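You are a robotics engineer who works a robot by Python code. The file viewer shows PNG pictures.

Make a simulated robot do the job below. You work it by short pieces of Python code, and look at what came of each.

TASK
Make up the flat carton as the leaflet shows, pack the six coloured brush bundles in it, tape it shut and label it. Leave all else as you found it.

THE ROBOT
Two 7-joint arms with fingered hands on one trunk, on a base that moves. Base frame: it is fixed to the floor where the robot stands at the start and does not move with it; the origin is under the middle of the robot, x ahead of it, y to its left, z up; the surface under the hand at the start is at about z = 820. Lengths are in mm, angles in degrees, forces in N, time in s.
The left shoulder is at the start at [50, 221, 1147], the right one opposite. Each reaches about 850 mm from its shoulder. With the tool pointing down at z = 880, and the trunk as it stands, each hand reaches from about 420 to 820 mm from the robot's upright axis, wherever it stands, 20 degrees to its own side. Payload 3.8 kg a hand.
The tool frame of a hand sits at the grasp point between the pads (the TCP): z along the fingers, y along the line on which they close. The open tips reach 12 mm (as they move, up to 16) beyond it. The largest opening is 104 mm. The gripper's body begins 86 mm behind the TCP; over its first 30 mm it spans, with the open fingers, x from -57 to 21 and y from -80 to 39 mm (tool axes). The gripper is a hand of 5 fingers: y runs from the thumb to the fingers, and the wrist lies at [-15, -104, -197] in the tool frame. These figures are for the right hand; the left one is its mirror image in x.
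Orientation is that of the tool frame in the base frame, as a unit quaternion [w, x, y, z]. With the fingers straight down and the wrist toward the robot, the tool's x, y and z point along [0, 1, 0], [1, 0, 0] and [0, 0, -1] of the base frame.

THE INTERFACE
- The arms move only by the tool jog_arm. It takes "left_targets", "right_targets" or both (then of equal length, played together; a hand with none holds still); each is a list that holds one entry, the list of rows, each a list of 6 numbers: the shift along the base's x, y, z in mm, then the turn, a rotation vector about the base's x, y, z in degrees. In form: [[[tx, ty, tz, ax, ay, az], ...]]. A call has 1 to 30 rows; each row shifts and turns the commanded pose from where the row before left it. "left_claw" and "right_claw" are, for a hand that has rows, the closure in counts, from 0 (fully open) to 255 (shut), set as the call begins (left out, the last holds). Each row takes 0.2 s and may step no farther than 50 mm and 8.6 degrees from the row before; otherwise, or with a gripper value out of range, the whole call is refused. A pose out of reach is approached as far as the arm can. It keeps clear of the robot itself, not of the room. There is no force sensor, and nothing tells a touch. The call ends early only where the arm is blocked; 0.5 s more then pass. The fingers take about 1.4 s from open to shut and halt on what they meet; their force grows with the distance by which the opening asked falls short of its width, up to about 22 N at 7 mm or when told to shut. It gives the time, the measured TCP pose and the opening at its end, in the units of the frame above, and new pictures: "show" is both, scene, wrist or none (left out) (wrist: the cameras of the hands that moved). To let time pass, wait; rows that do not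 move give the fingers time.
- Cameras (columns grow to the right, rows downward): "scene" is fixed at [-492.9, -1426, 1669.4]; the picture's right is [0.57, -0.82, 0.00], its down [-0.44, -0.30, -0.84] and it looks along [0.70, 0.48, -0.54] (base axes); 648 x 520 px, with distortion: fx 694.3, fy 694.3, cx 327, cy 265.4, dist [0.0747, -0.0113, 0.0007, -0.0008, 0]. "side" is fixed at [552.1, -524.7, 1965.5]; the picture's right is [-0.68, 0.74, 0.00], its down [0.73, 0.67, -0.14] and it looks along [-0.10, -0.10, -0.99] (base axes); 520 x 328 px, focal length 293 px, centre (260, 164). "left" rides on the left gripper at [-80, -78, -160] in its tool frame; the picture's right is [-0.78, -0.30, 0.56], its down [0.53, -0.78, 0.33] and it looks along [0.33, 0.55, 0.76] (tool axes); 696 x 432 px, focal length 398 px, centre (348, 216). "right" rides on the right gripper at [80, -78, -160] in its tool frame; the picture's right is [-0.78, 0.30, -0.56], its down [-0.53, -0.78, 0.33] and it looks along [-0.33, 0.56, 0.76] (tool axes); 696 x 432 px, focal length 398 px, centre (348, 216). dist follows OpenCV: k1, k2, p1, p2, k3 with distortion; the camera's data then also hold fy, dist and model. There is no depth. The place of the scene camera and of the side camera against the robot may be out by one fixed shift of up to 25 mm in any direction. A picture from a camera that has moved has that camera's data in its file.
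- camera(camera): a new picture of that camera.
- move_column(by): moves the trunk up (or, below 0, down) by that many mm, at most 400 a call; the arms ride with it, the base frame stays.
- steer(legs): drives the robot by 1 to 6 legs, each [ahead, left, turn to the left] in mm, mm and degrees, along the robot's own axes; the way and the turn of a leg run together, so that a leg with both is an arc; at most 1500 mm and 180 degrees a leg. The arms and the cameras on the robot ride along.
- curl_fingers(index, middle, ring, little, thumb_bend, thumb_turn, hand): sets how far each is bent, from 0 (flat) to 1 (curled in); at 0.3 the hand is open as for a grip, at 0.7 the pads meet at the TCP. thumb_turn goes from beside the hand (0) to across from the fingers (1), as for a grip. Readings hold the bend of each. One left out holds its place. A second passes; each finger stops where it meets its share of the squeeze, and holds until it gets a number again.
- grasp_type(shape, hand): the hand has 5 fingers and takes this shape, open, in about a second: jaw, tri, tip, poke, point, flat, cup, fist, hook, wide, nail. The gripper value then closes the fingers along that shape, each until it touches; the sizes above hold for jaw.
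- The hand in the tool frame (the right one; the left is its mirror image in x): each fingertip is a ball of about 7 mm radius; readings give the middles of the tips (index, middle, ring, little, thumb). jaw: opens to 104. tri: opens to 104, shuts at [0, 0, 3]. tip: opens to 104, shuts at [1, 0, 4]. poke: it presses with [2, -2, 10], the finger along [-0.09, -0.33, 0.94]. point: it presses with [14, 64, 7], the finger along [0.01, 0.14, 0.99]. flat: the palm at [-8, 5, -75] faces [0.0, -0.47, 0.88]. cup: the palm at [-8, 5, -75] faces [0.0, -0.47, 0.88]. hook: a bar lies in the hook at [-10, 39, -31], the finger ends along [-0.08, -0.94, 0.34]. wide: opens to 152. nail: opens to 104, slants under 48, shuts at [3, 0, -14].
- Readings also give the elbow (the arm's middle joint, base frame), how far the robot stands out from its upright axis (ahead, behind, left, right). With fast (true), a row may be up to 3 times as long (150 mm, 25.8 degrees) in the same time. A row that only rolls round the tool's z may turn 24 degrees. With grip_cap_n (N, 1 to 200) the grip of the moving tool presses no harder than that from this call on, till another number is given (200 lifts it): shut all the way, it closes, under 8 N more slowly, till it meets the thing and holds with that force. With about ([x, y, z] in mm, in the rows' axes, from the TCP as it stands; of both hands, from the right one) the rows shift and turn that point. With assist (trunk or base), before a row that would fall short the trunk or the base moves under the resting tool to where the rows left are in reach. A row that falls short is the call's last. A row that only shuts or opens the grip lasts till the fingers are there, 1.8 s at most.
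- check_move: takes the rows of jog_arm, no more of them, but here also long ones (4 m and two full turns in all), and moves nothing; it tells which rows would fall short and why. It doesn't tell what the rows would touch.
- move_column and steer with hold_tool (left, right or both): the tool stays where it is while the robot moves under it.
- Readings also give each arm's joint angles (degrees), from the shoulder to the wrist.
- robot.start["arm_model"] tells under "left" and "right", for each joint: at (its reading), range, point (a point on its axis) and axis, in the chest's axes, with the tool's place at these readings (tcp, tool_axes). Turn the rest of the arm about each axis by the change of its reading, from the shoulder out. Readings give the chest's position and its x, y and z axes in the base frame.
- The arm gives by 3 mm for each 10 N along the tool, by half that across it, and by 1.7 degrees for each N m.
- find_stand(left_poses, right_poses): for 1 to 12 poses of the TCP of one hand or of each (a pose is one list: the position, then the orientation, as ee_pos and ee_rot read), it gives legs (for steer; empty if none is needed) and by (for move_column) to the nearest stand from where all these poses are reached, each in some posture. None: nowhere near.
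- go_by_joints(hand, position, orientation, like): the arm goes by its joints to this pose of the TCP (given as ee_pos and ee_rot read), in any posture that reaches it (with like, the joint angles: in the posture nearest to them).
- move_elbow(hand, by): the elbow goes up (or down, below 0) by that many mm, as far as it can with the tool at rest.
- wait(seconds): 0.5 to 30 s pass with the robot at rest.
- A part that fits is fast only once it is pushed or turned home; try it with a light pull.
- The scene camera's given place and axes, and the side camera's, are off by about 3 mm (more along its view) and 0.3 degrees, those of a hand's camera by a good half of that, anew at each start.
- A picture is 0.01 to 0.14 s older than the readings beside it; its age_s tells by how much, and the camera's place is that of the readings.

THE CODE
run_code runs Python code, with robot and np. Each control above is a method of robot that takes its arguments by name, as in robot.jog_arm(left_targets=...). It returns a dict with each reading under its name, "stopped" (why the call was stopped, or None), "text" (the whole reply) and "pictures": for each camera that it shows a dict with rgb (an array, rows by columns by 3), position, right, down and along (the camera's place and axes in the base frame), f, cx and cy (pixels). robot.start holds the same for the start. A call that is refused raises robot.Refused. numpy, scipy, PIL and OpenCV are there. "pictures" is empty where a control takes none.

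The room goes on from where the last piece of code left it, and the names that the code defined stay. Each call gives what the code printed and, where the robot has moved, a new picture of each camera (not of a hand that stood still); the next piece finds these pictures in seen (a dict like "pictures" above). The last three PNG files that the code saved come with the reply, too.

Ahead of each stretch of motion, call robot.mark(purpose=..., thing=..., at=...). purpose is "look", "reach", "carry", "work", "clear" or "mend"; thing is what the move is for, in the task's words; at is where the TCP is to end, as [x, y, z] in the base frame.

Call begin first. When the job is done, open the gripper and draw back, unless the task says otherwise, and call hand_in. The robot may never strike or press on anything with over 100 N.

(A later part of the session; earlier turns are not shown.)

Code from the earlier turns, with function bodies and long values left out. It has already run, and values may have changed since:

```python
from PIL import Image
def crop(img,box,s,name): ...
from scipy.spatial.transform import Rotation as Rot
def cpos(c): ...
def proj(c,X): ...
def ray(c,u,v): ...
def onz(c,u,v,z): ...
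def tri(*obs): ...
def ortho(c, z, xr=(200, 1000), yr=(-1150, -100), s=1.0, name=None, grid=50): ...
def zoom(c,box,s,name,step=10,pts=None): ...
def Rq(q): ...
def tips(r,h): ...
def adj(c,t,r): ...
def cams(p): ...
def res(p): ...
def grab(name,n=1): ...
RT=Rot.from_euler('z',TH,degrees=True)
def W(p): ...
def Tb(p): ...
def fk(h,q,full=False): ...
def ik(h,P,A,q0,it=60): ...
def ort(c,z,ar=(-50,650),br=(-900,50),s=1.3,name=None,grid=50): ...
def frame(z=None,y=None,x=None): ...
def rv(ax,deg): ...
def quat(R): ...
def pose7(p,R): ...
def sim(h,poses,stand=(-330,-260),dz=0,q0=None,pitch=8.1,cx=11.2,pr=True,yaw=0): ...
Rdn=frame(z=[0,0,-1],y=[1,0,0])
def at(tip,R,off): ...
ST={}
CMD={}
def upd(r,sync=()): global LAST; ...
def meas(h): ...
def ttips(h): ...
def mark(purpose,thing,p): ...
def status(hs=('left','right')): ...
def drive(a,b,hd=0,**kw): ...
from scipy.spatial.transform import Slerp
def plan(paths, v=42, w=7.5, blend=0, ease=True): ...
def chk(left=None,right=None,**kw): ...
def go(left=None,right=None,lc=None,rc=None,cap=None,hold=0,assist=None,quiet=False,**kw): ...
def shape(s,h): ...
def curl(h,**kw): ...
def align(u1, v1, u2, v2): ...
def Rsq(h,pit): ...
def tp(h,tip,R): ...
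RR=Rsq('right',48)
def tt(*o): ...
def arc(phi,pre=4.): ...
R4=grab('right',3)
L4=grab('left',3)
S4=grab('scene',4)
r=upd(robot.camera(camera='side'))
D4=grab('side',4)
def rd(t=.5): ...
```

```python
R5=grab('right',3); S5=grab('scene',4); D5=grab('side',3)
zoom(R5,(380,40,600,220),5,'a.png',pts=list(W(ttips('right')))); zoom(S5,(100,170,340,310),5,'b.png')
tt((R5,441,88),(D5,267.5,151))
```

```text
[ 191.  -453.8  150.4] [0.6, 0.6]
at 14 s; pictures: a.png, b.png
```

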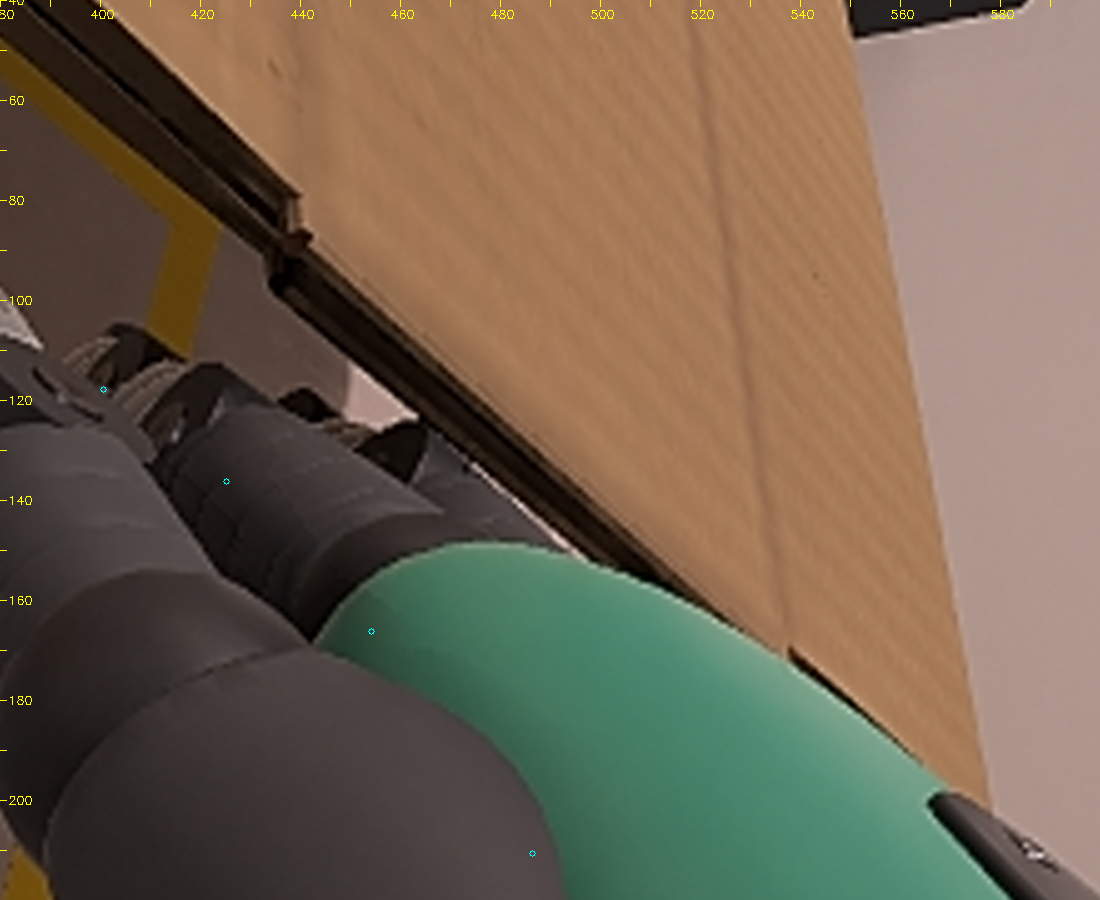

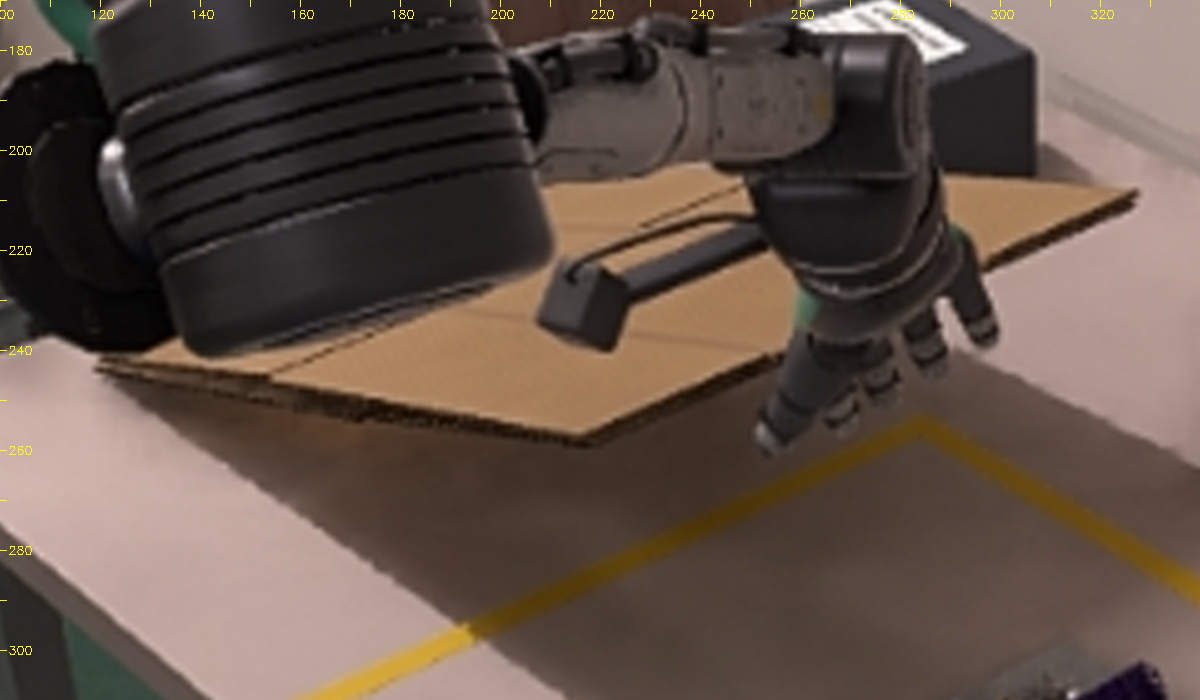

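```python
def totool(h,P): p,R=meas(h); return R.inv().apply(np.asarray(P)-p)
print(totool('right',[248,-455,143]),totool('right',[224,-455,143]),totool('right',[268,-455,143]))
def onx(h,c,u,v,x):
    p,R=meas(h); o=R.inv().apply(Tb(cpos(c))-p); d=R.inv().apply(RT.inv().apply(ray(c,u,v))); return o+d*(x-o[0])/d[0]
for nm,uv,x in[('idx tip top',(404,105),12),('idx DIP top',(424,113),12),('idx mid top',(468,143),12),('mid tip top',(441,118),-10),('mid DIP',(464,124),-10),('mid back',(494,151),-10),('green',(475,149),8),('green2',(560,195),0)]:
    print(nm,onx('right',R5,*uv,x))
LL=grab('left',3)
zoom(LL,(180,70,380,220),6,'a.png',pts=list(W(ttips('left'))))
zoom(D5,(300,235,400,300),10,'b.png',pts=list(W(ttips('left'))))
```

```text
[-24.6  90.3 -53.3] [ -3.3  81.  -58.9] [-42.5  98.1 -48.6]
idx tip top [ 12.  111.4 -22.7]
idx DIP top [ 12.   83.7 -47.1]
idx mid top [ 12.   36.2 -83. ]
mid tip top [-10.  114.2 -30.7]
mid DIP [-10.   91.9 -52.2]
mid back [-10.   56.2 -74.9]
green [  8.   36.6 -82.8]
green2 [   0.     5.8 -110.7]
at 14 s; pictures: a.png, b.png
```

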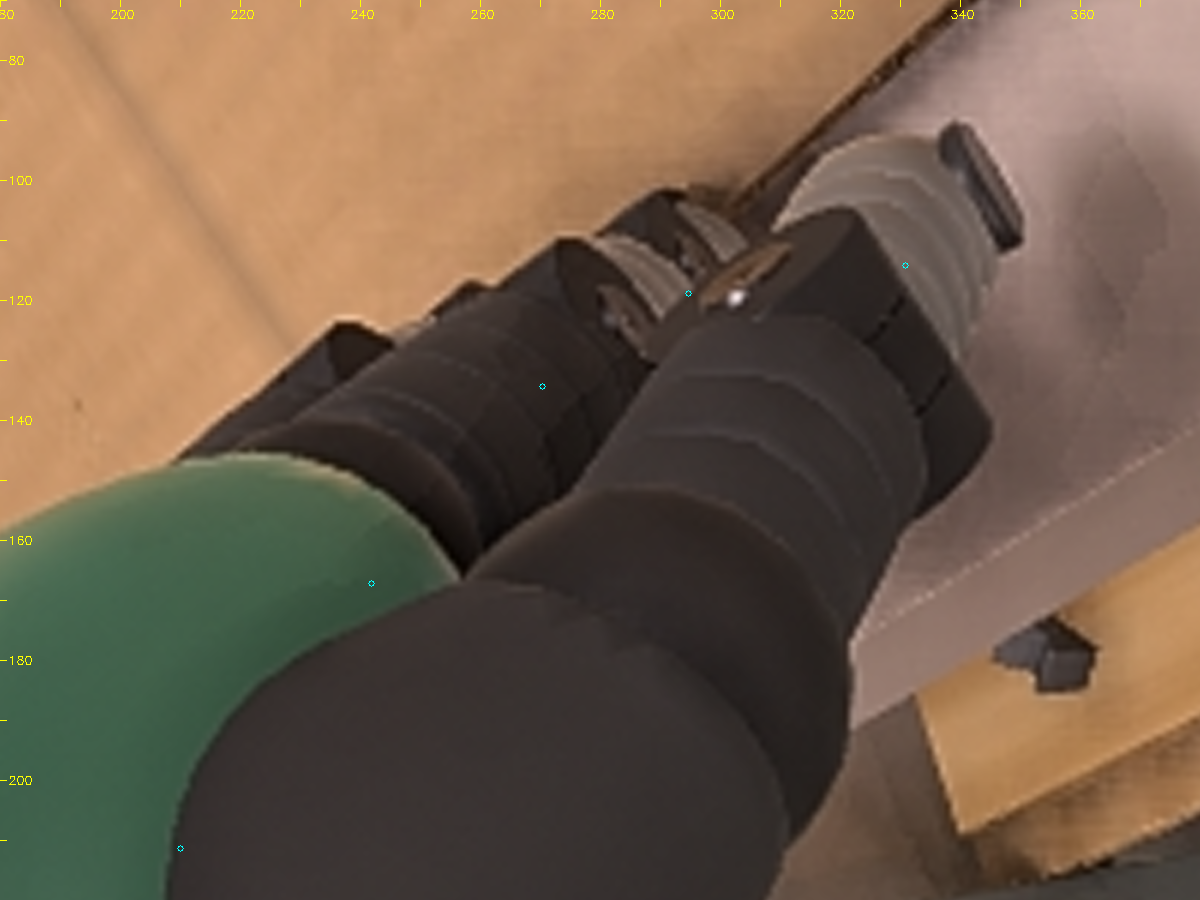

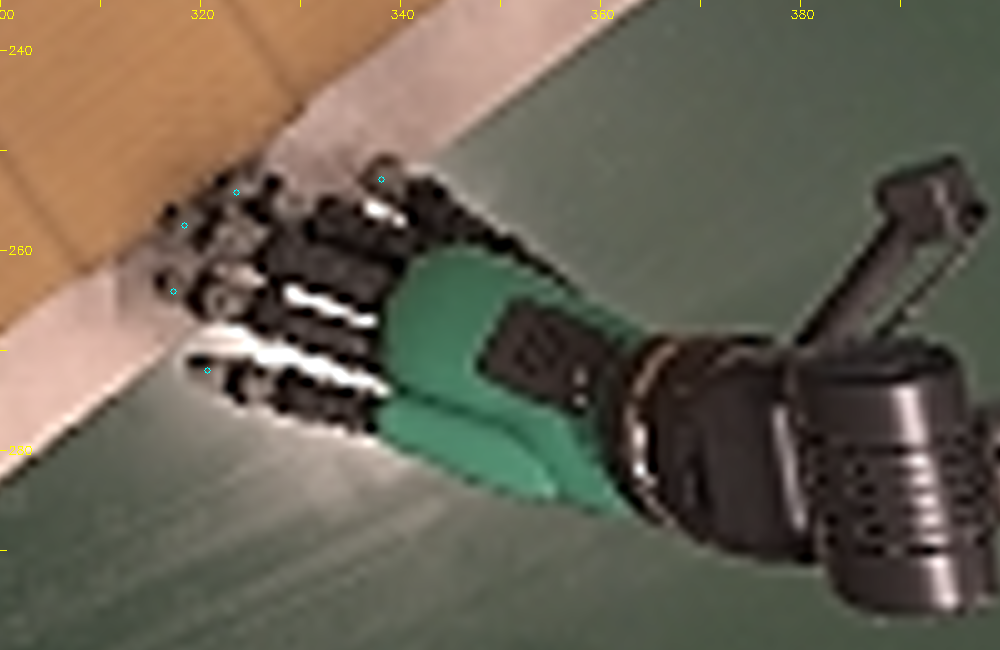

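```python
PR=[tp('right',[238,b,z],RR) for b,z in[(-462,62),(-472,25),(-481,11),(-495,11),(-505,40)]]
mark('mend','flat carton',PR[-1][0])
go(right=PR,v=22,blend=.4)
MID=np.array([11,106.5,-20.])
RE=rv('b',-12)*Rdn
pe=(at([70,-258,20],RE,MID),RE)
print(pe[0]+RE.apply(np.array(ST['left_fingertips'])))
sim('left',[pe,(at([127,-258,8],RE,MID),RE)],stand=(-316,-271),q0=ST['left_joint angles'])
RH=rv('b',7)*Rdn
ph=(at([400,-300,20],RH,[-11,59,4]),RH); print(ph[0]+RH.apply([0,-60,2]))
sim('right',[ph],stand=(-316,-271),q0=ST['right_joint angles'])
```

```text
right p [ 201.6 -602.8   48.8] dev [-2.5 -0.4  0.9] [ 0.2  0.  -0.1] w 0.1 q [-38 120  23 105 104 -32 -47] elb [-139. -738.  414.]
[[  57.9 -279.8   18.6]
 [  70.4 -257.5   20.1]
 [  60.5 -235.8   21.5]
 [  34.5 -215.3   25.9]
 [  16.1 -309.1   35.6]]
l [ -30. -269.  -22.] q [-10  17 -59 137 -47 -83  51] err 0 0 elb [-341.   11.   50.] wr [-173. -254.  150.]
l [  27. -269.  -34.] q [ -5  13 -51 130 -39 -79  48] err 0 0 elb [-311.   -7.   40.] wr [-116. -254.  138.]
[ 282.1 -289.    36.5]
r [ 342. -289.   31.] q [-66 147  62  73  77 -52  68] err 202 20 elb [ -12. -629.  385.] wr [ 267. -470.  315.]
at 16 s; pictures: scene, right, side
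```

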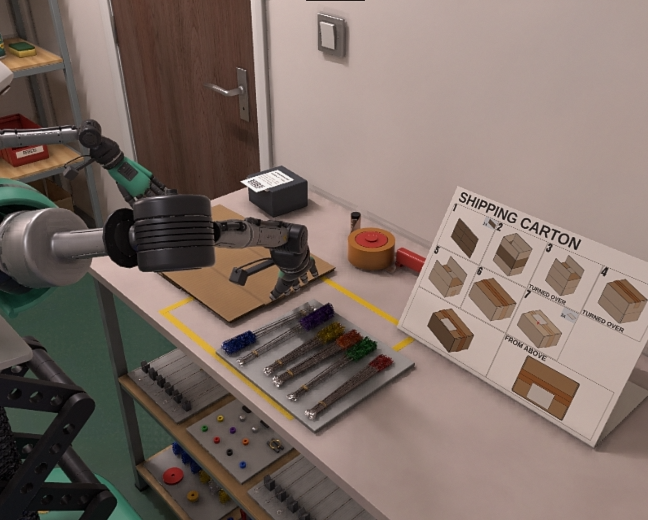

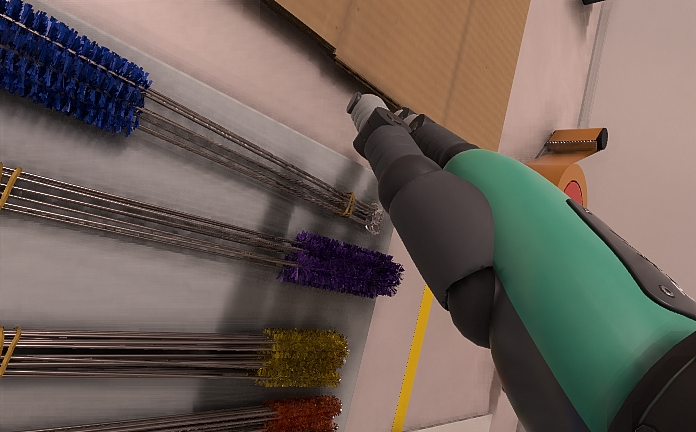

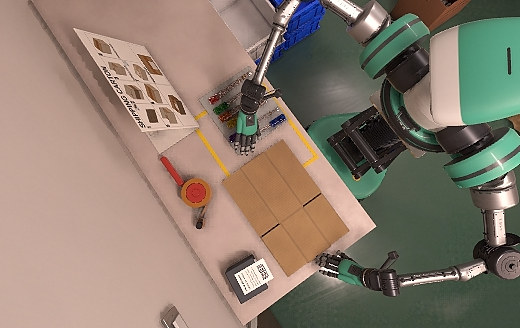

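```python
pe=(at([76,-258,14],RE,MID),RE)
mid=Slerp([0,1],Rot.concatenate([CMD['left'][1],RE]))
PL=[(CMD['left'][0]+[-10,10,40],mid(.1)),([20,-140,40],mid(.7)),pe]
chk(left=PL,blend=1.5)
qR=[75,30,-60,70,100,-80,0]
for stand in[(-316,-271),(-366,-271)]:
  for yaw in(0,15):
    RH=rv('z',yaw)*rv('b',7)*Rdn
    ph=(at([396,-310,9],RH,[-11,59,4]),RH)
    sim('right',[ph],stand=stand,q0=qR)
  sim('left',[pe],stand=stand,q0=ST['left_joint angles'])
D6=grab('side',4); S6=grab('scene',4); ort(D6,10,br=(-600,50),ar=(0,500),s=2,name='a.png')
```

```text
13 rows: left hand would fall short: row 7, 8, 9, 10, 11 (row 7: joint 4 at its end (1 is at the shoulder); short by 20.0 mm and 3.0 degrees; another posture of the arm reaches the last pose; with assist the robot looks for a place from which the rows are in reach)
left fingertips at the last pose, as now bent (base frame): [[320.0, -427.0, 832.0], [337.0, -408.0, 833.0], [331.0, -384.0, 835.0], [311.0, -358.0, 839.0], [273.0, -446.0, 849.0]]
r [ 338. -299.   20.] q [ 83  14 -81  62  51 -67  53] err 0 0 elb [  15. -535.  253.] wr [ 258. -314.  229.]
r [ 337. -314.   20.] q [ 81  19 -79  64  57 -62  33] err 0 0 elb [  10. -558.  249.] wr [ 264. -349.  229.]
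l [ -24. -269.  -28.] q [ -9  17 -58 135 -46 -82  52] err 0 0 elb [-335.   13.   49.] wr [-167. -254.  144.]
r [ 338. -299.   20.] q [ 85   1 -79  35  55 -61  39] err 0 0 elb [ -30. -470.  264.] wr [ 258. -314.  229.]
r [ 337. -314.   20.] q [ 84   6 -76  39  62 -57  19] err 0 0 elb [ -30. -495.  260.] wr [ 264. -349.  229.]
l [ -24. -269.  -28.] q [  1  16 -55 131 -36 -84  51] err 0 0 elb [-335.   10.   40.] wr [-167. -254.  144.]
at 16 s; pictures: scene, side, a.png
```

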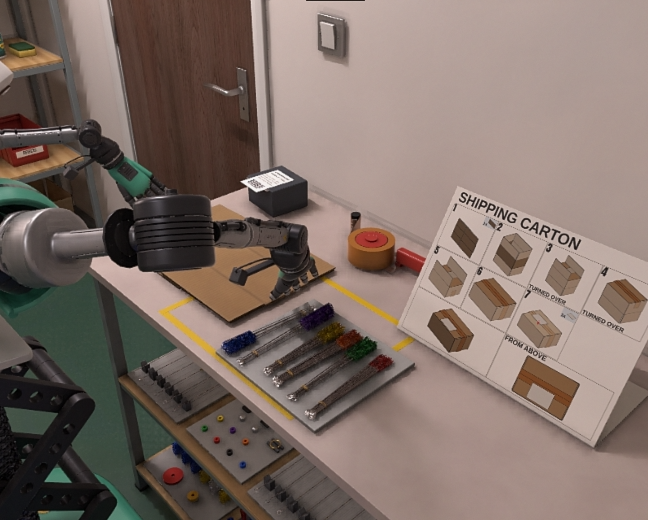

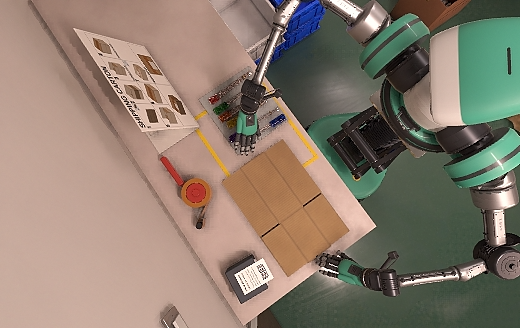

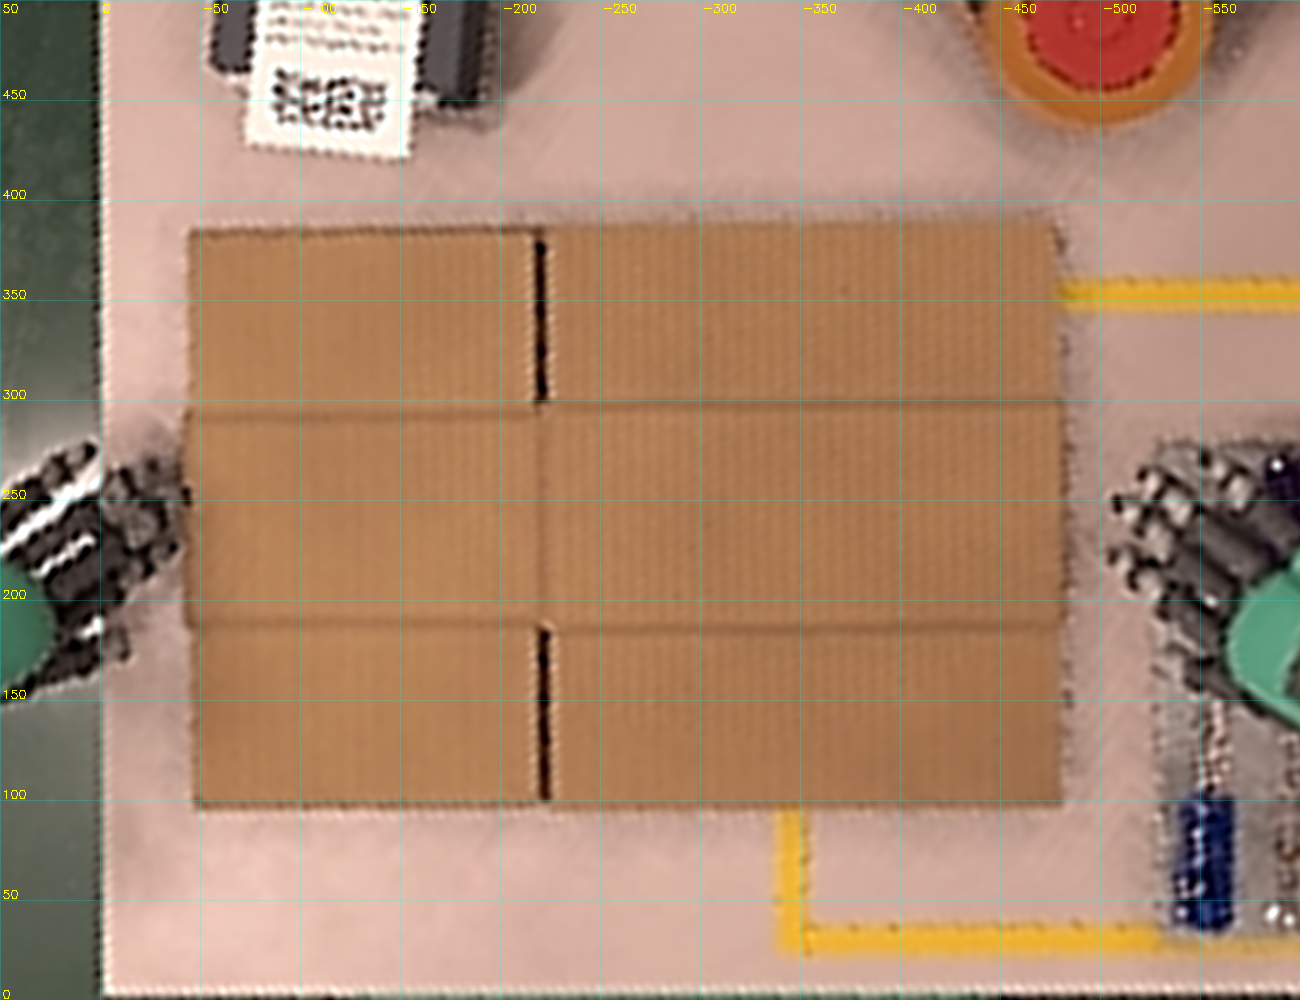

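```python
pe=(at([78,-260,14],RE,MID),RE)
for via in([110,-170,50],[90,-220,50],[130,-230,60]):
    PL=[(CMD['left'][0]+[-5,10,45],mid(.08)),(via,mid(.6)),(pe[0]+[25,0,40],mid(.95)),pe]
    chk(left=PL,blend=1.2)
```

```text
14 rows: every row is in reach
left fingertips at the last pose, as now bent (base frame): [[321.0, -429.0, 832.0], [338.0, -410.0, 834.0], [333.0, -386.0, 835.0], [312.0, -360.0, 839.0], [274.0, -448.0, 850.0]]
15 rows: every row is in reach
left fingertips at the last pose, as now bent (base frame): [[321.0, -429.0, 832.0], [338.0, -410.0, 834.0], [333.0, -386.0, 835.0], [312.0, -360.0, 839.0], [274.0, -448.0, 850.0]]
15 rows: every row is in reach
left fingertips at the last pose, as now bent (base frame): [[321.0, -429.0, 832.0], [339.0, -410.0, 833.0], [333.0, -387.0, 835.0], [313.0, -361.0, 839.0], [275.0, -449.0, 850.0]]
at 16 s; pictures: scene, side
```

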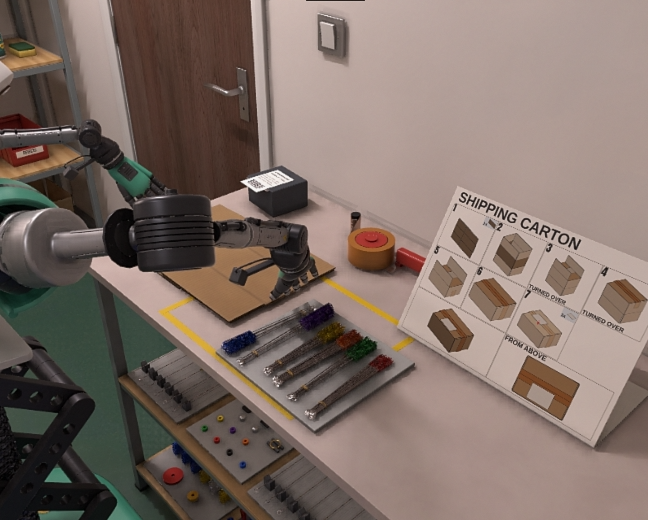

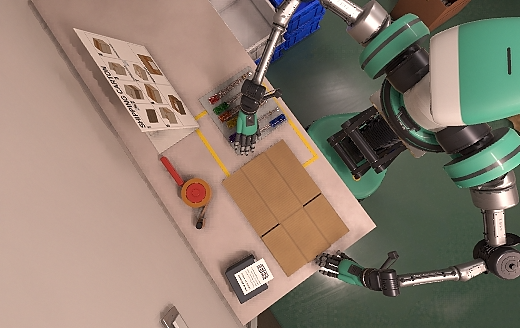

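```python
PL=[(CMD['left'][0]+[-5,10,45],mid(.08)),([110,-170,50],mid(.6)),(pe[0]+[25,0,40],mid(.95)),pe]
RH=rv('z',5)*rv('b',7)*Rdn
p0,Rc0=CMD['right']; m2=Slerp([0,1],Rot.concatenate([Rc0,RH]))
p1=np.array([230,-530,140.])
PR=[(p0+(p1-p0)*t+[0,0,20*np.sin(np.pi*t)],m2(.25*t)) for t in(.2,.6,.85,1)]
mark('reach','near top flap of the carton',pe[0])
go(PL,PR,blend=1.2)
def chest():
    return Tb(ST['chest position']), RT.inv()*Rot.from_matrix(np.array(ST['chest axes']).T)
def simq(h,poses,q0=None,pr=True):
    pc,Rc=chest(); q=np.array(ST[h+'_joint angles'] if q0 is None else q0); out=[]
    for p,R in poses:
        q,e,a=ik(h,Rc.inv().apply(np.array(p)-pc),(Rc.inv()*R).as_matrix(),q); pts=fk(h,q,True)[2]
        if pr: print(h[0],np.round(p),'q',np.round(q).astype(int),'err %.0f %.0f'%(e,a),'elb',np.round(Rc.apply(pts[3])+pc),'wr',np.round(Rc.apply(pts[5])+pc))
        out.append(q)
    return out
def jpath(h,q1,n=7):
    pc,Rc=chest(); q0=np.array(ST[h+'_joint angles'])
    for t in np.linspace(0,1,n):
        P,A,pts,_=fk(h,q0+(q1-q0)*t,True); print(round(t,2),np.round(Rc.apply(P)+pc),'elb',np.round(Rc.apply(pts[3])+pc),'z',np.round(Rc.apply(A[:,2]),2).tolist())
ph=(at([400,-310,100],RH,[-11,59,4]),RH)
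q1=simq('right',[ph],q0=[75,40,-60,70,80,-70,30])[0]; jpath('right',q1)
```

```text
left p [ -20.8 -271.5  -29.5] dev [ 1.2 -0.5 -1.8] [-0.1 -0.3 -0.1] w 0.2 q [  24   28  -80  134  -29 -100   74] elb [-189.   63.   66.]
right p [ 228.3 -530.2  138.4] dev [-1.7 -0.2 -1.6] [-0.1 -0.1 -0.1] w 0.1 q [-31 133  28 105 110 -36 -20] elb [-115. -694.  473.]
r [ 341. -304.  111.] q [ 88  16 -75  65  56 -75  43] err 0 0 elb [  19. -544.  285.] wr [ 263. -326.  320.]
0.0 [ 229. -530.  139.] elb [-116. -695.  472.] z [0.11, -0.33, -0.94]
0.17 [ 221. -716.  171.] elb [-200. -756.  431.] z [0.04, -0.26, -0.96]
0.33 [ 188. -792.  112.] elb [-238. -781.  343.] z [-0.03, -0.02, -1.0]
0.5 [ 204. -741.   26.] elb [-210. -768.  252.] z [-0.09, 0.24, -0.97]
0.67 [ 261. -600.  -11.] elb [-131. -718.  202.] z [-0.19, 0.37, -0.91]
0.83 [ 313. -437.   25.] elb [ -40. -640.  216.] z [-0.25, 0.27, -0.93]
1.0 [ 341. -304.  111.] elb [  19. -544.  285.] z [-0.12, -0.01, -0.99]
at 20 s; pictures: scene, right, left, side
```

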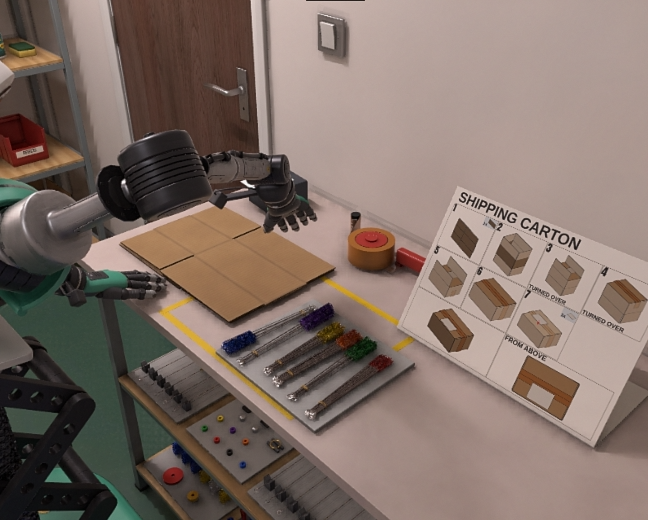

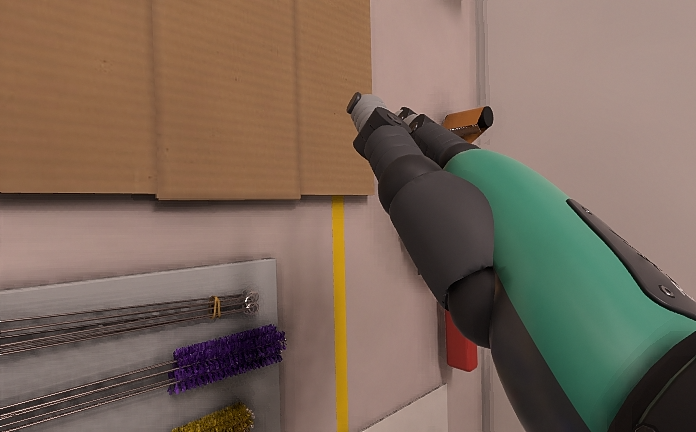

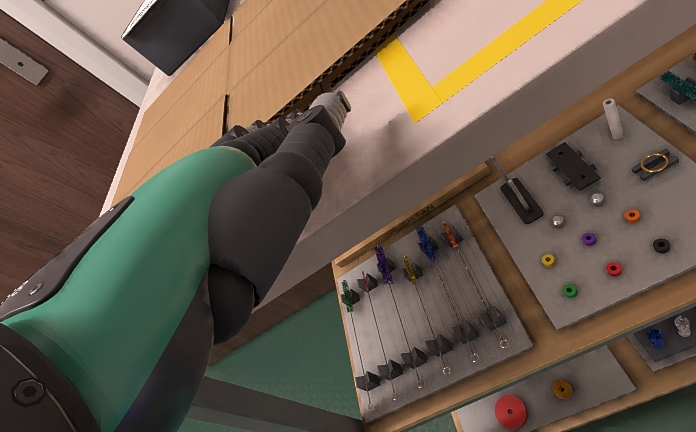

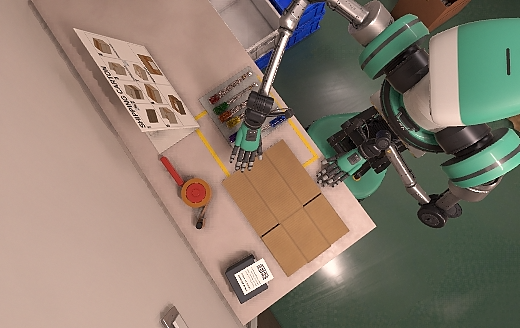

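```python
def gj(h,p,R,like):
    r=upd(robot.go_by_joints(hand=h,position=[float(v) for v in W(p)],orientation=quat(RT*R),like=[float(v) for v in like]))
    CMD[h]=(np.array(p,float),R); status([h]); return r
ph=(at([400,-320,125],RH,[-11,59,4]),RH)
q1=simq('right',[ph],q0=[75,40,-60,70,80,-70,30])[0]
mark('reach','far edge of the carton',ph[0])
shape('jaw','right')
try:
    r=gj('right',*ph,q1); print(r['text'][:200])
except robot.Refused as e: print('refused',e)
```

```text
r [ 341. -314.  136.] q [ 90  18 -74  66  58 -77  42] err 0 0 elb [  19. -551.  296.] wr [ 263. -336.  345.]
right jaw [0.3, 0.29, 0.28, 0.26, 0.33, 0.9] [[7.2, 58.6, 2.9], [-9.5, 59.8, 3.2], [-28.4, 62.6, -0.5], [-43.5, 59.4, -20.3], [10.6, -51.8, 3.7]]
right p [ 341.5 -313.7  136.3] dev [0.3 0.4 0.1] [-0.1 -0.2 -0.2] w 97.4 q [ 88  17 -70  66  54 -78  41] elb [  18. -547.  288.]
time_s: 25.1
left_ee_pos: [238.1, -398.4, 790.5]
left_ee_rot: [0.083, 0.775, 0.623, 0.067]
left_gripper_width: 0.2
left_shape: flat
left_bend: [0.0, 0.0, 0.0, 0.02, 0.7, 0.0]
left_fingertips: [[-10.5,
at 25 s; pictures: scene, right, side
```

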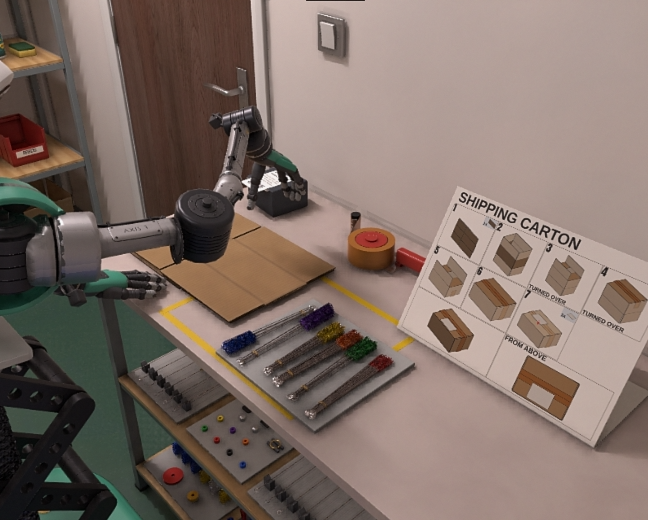

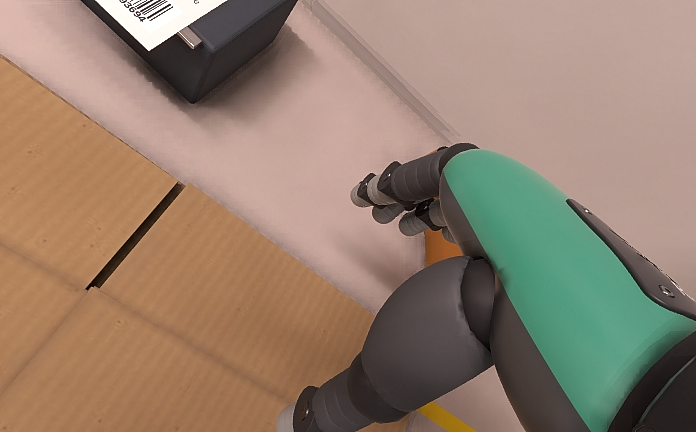

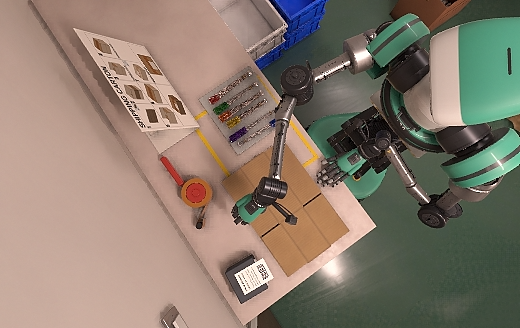

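```python
R7=grab('right',3); L7=grab('left',4)
print(ttips('right'),ttips('left'))
for uv in[(187,185),(375,317),(88,289)]: print(Tb(onz(R7,*uv,833.5)))
zoom(L7,(200,0,440,170),5.5,'a.png',pts=list(W(ttips('left'))))
ort(L7,13.5,ar=(60,200),br=(-400,-180),s=5,name='b.png',grid=10)
```

```text
[[ 398.7 -302.8  127.2]
 [ 400.4 -319.1  124.5]
 [ 401.9 -336.7  129.3]
 [ 402.8 -352.   148.5]
 [ 282.4 -319.2  141.7]] [[  66.9 -282.2   11.9]
 [  79.2 -259.9   12.3]
 [  69.8 -238.5   14.1]
 [  44.6 -217.8   18.6]
 [  25.2 -311.7   28. ]]
[ 383.8 -223.2   13.5]
[ 386.7 -408.6   13.5]
[ 293.1 -219.    13.5]
at 29 s; pictures: a.png, b.png
```

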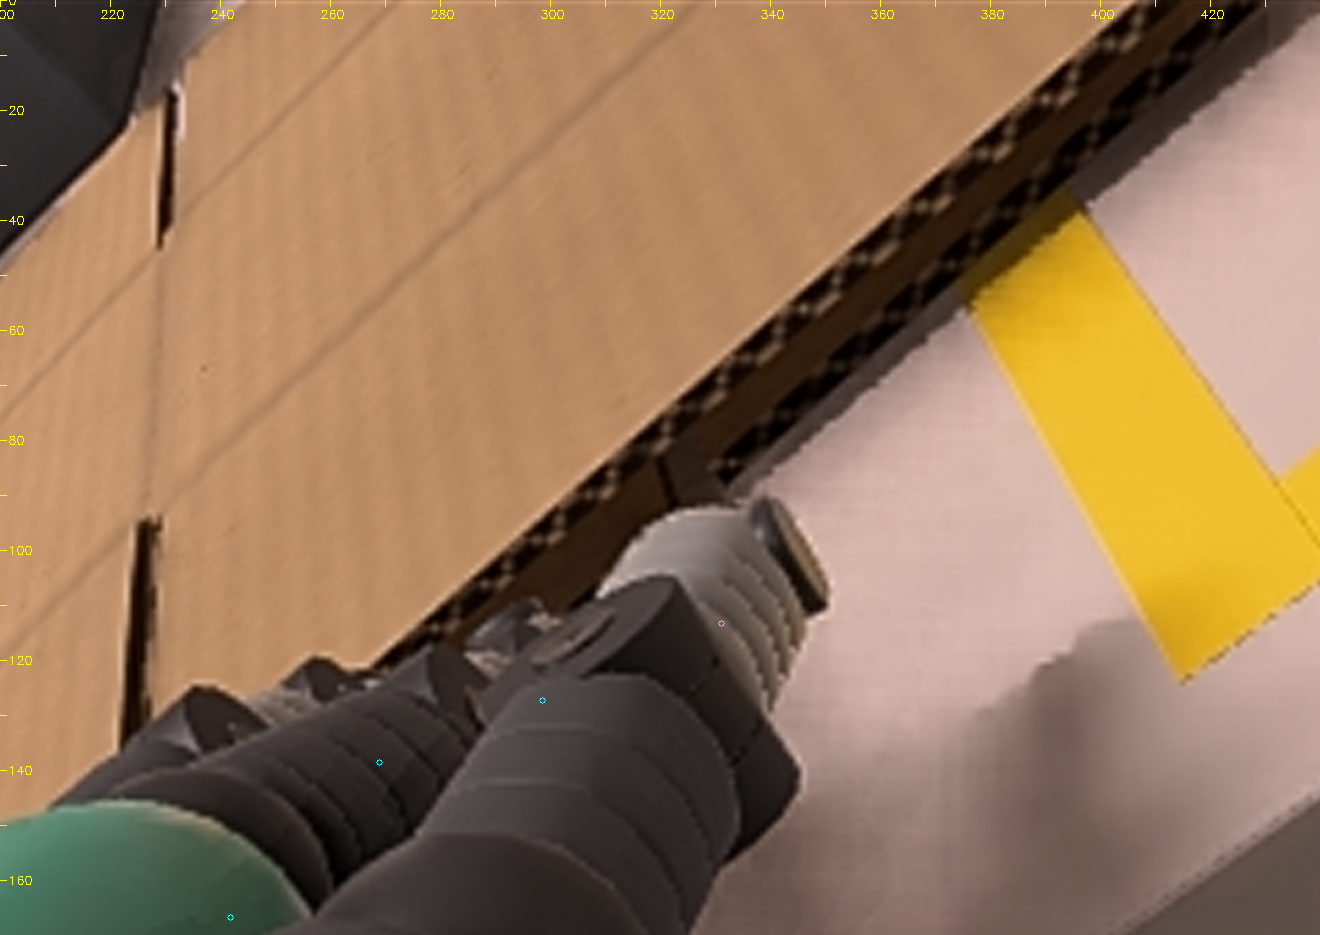

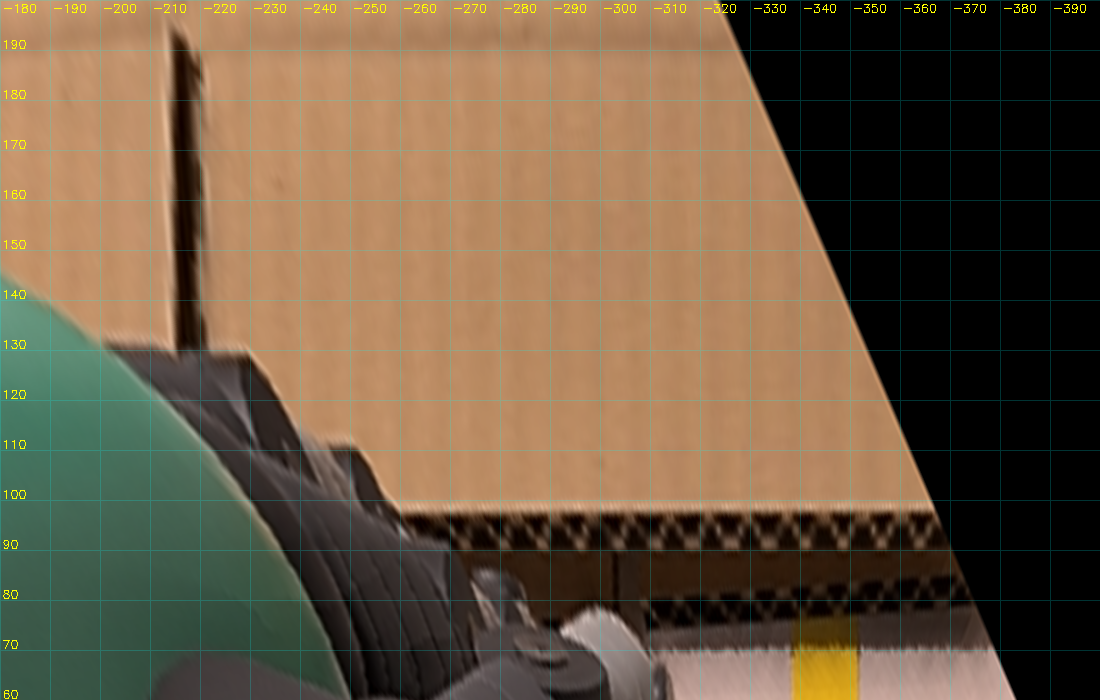

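```python
RH=rv('z',3)*rv('b',6)*Rdn
RM=np.array([-10.4,58.8,3.6])
pr1=(at([398,-315,22],RH,RM),RH); pr2=(at([393,-315,7.5],RH,RM),RH)
def le(a,z,b=-260): return (at([a,b,z],RE,MID),RE)
mark('reach','far edge of the carton',pr2[0])
go([le(81,12),le(85,9.5)],[pr1,pr2],v=35,blend=.3)
print(ttips('right'),ttips('left'))
```

```text
left p [ -13.1 -271.8  -33.3] dev [ 1.9 -0.8 -1.1] [-0.1 -0.3 -0.1] w 0.2 q [ 24  28 -79 133 -28 -98  75] elb [-190.   64.   67.]
right p [ 334.1 -306.8   18.7] dev [-0.3  0.9  1.5] [ 0.  -0.3  0. ] w 97.4 q [ 78  16 -76  66  46 -68  48] elb [   8. -545.  238.]
[[ 393.2 -297.5   11.7]
 [ 394.  -315.     8.1]
 [ 393.9 -331.6   12.8]
 [ 393.9 -347.1   31.9]
 [ 274.9 -310.5   22.9]] [[  74.3 -282.4    8.1]
 [  85.8 -260.6    7.8]
 [  77.3 -238.7   10.2]
 [  51.6 -217.4   14.5]
 [  32.6 -311.9   24.3]]
at 30 s; pictures: scene, right, left, side
```

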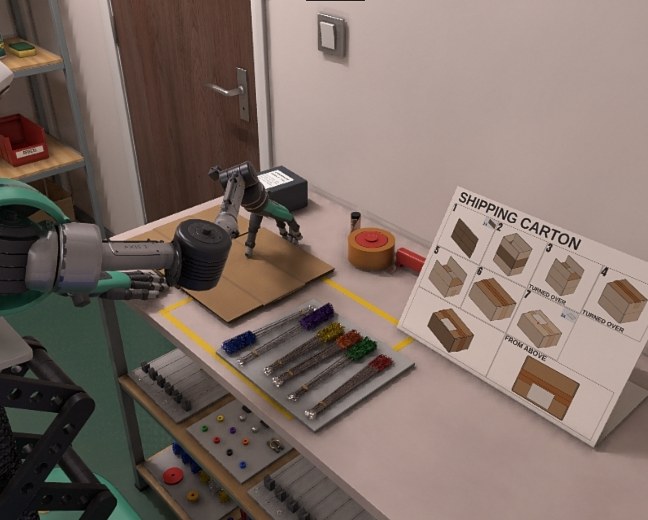

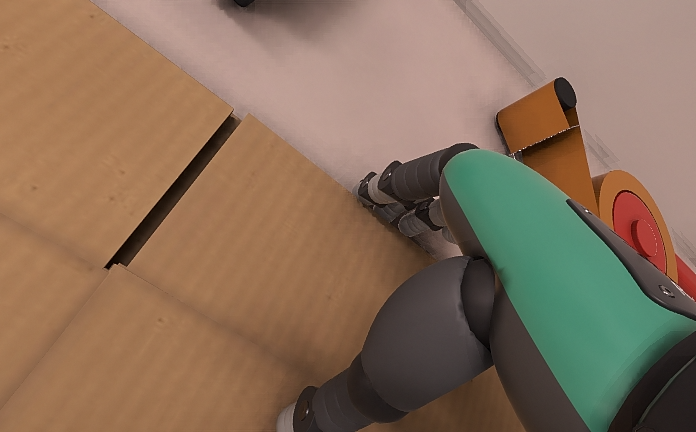

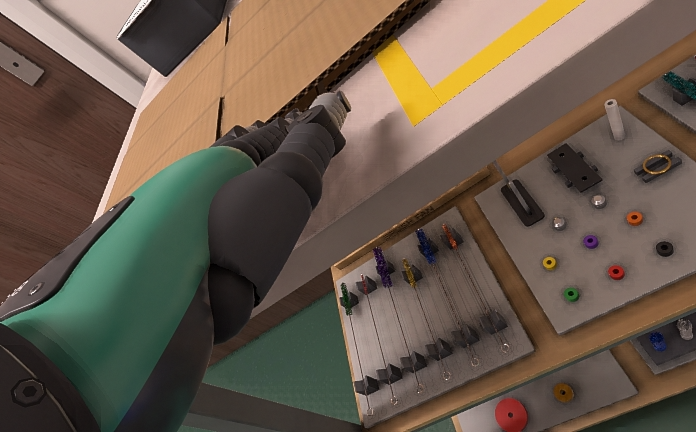

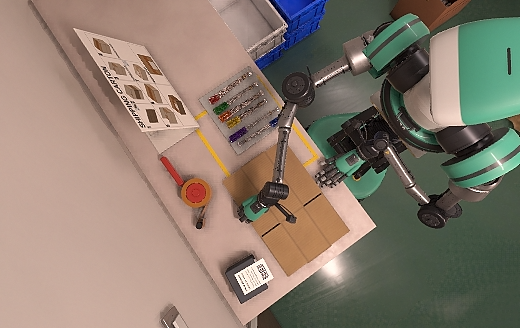

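```python
mark('work','near top flap of the carton',le(104,53)[0])
go([le(92.5,9.3)],v=4,quiet=True); print(ttips('left')[1],ttips('right')[:3])
go([le(93,16),le(94.5,25),le(98,40),le(105,54)],v=10)
print(ttips('right'),ttips('left'))
```

```text
[  92.3 -260.3    7.8] [[ 395.4 -299.2    9.9]
 [ 393.6 -315.6    7.6]
 [ 394.9 -333.    11.5]]
left p [   4.  -271.7    8.1] dev [-1.  -0.7 -4.2] [ 0.1  0.2 -0. ] w 0.2 q [  27   25  -74  137  -23 -104   69] elb [-170.   52.   72.]
[[ 392.1 -298.    10.5]
 [ 392.8 -315.     8.9]
 [ 394.2 -332.3   12.8]
 [ 394.5 -347.8   32. ]
 [ 275.4 -311.    25. ]] [[  92.5 -282.8   49.7]
 [ 102.8 -261.    47. ]
 [  94.6 -238.6   51. ]
 [  68.5 -217.2   56.1]
 [  50.2 -311.9   65.3]]
at 34 s; pictures: scene, left, side
```

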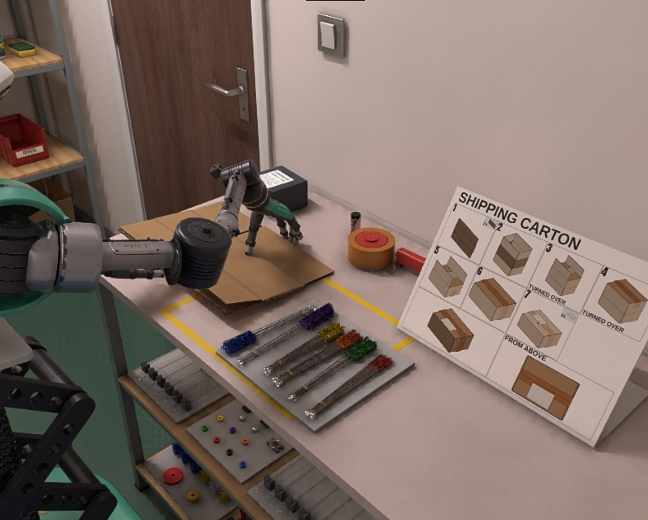

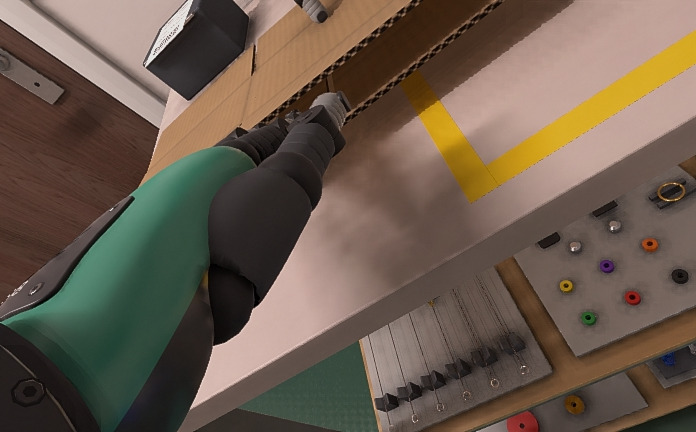

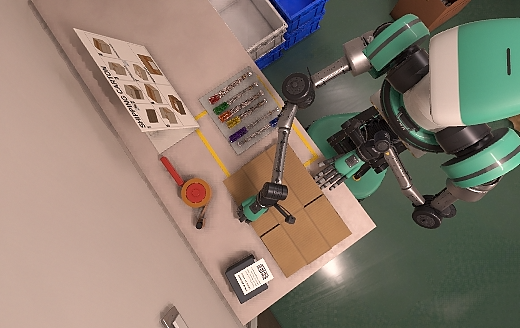

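```python
L8=grab('left',3); S8=grab('scene',4); R8=grab('right',2)
zoom(L8,(200,0,520,180),4.2,'a.png',pts=list(W(ttips('left')))); zoom(S8,(110,190,345,330),5,'b.png'); Image.fromarray(R8['rgb']).save('c.png')
```

```text
at 38 s; pictures: a.png, b.png, c.png
```

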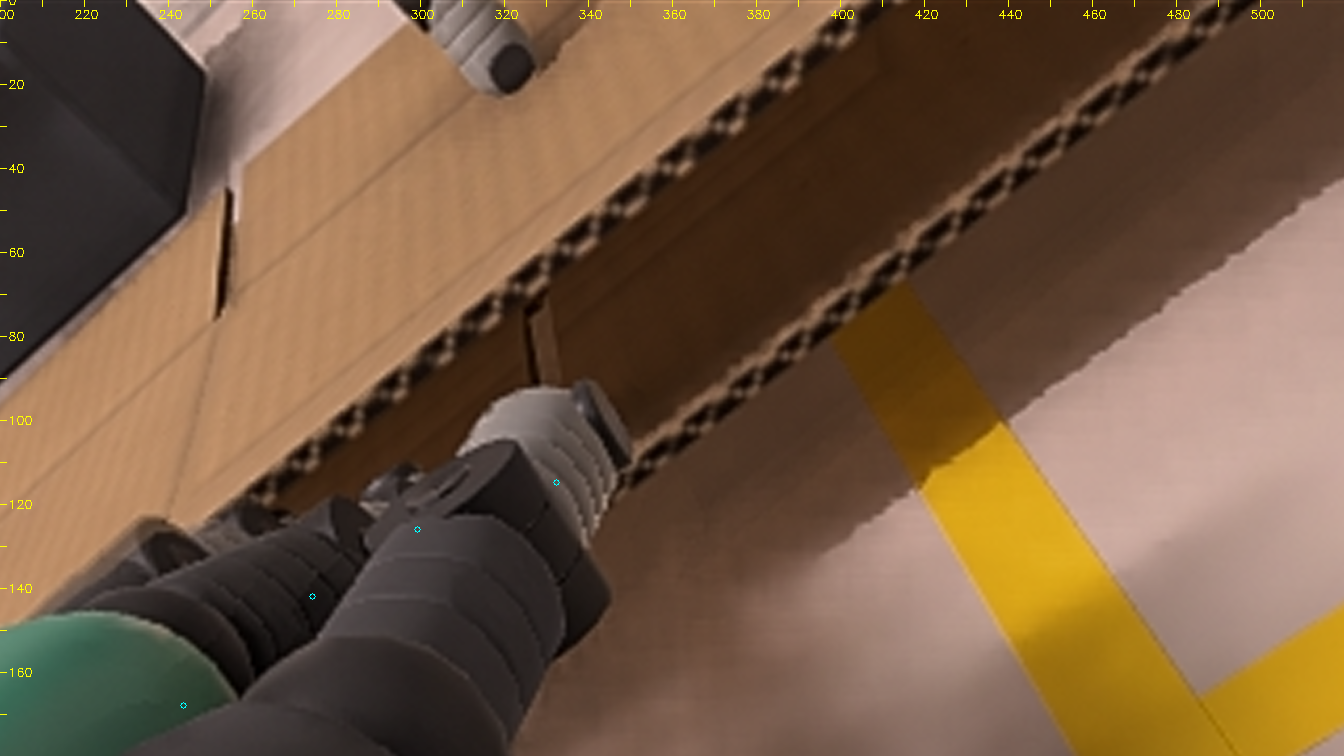

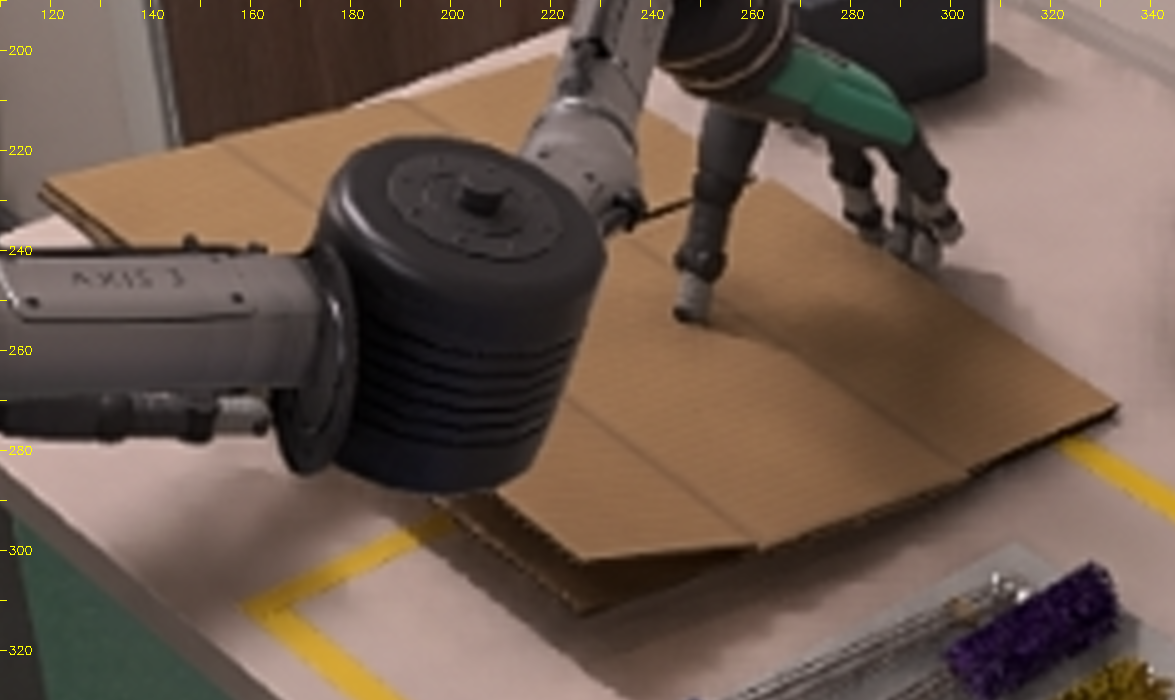

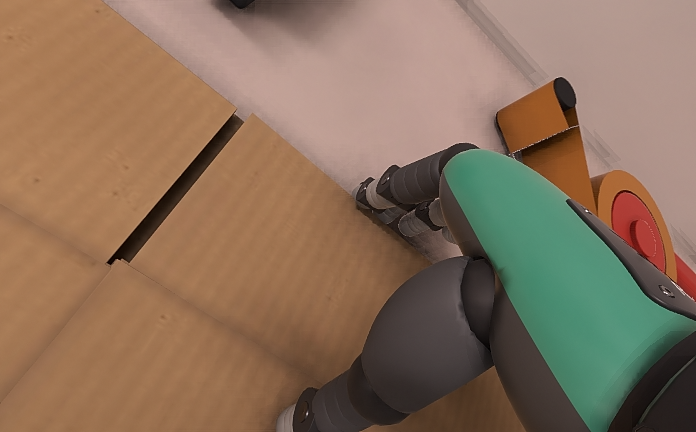

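```python
mark('work','near flaps of the carton',le(132,12)[0])
go([le(116,52),le(128,42),le(133,26),le(133,12)],v=12,blend=.3)
print(ttips('right'),ttips('left'))
```

```text
left p [  33.  -272.3  -30. ] dev [-0.  -1.3 -0.3] [-0.2 -0.8 -0.1] w 0.2 q [ 27  27 -74 129 -22 -94  72] elb [-170.   61.   73.]
[[ 396.4 -297.1    9.6]
 [ 395.4 -314.3    8.1]
 [ 394.9 -331.5   11.5]
 [ 394.9 -346.9   30.6]
 [ 278.1 -308.9   22. ]] [[ 121.6 -283.9   13.7]
 [ 134.9 -263.    20.7]
 [ 123.5 -239.7   14.2]
 [  97.8 -218.8   19.3]
 [  78.2 -312.3   28.1]]
at 39 s; pictures: scene, right, left, side
```

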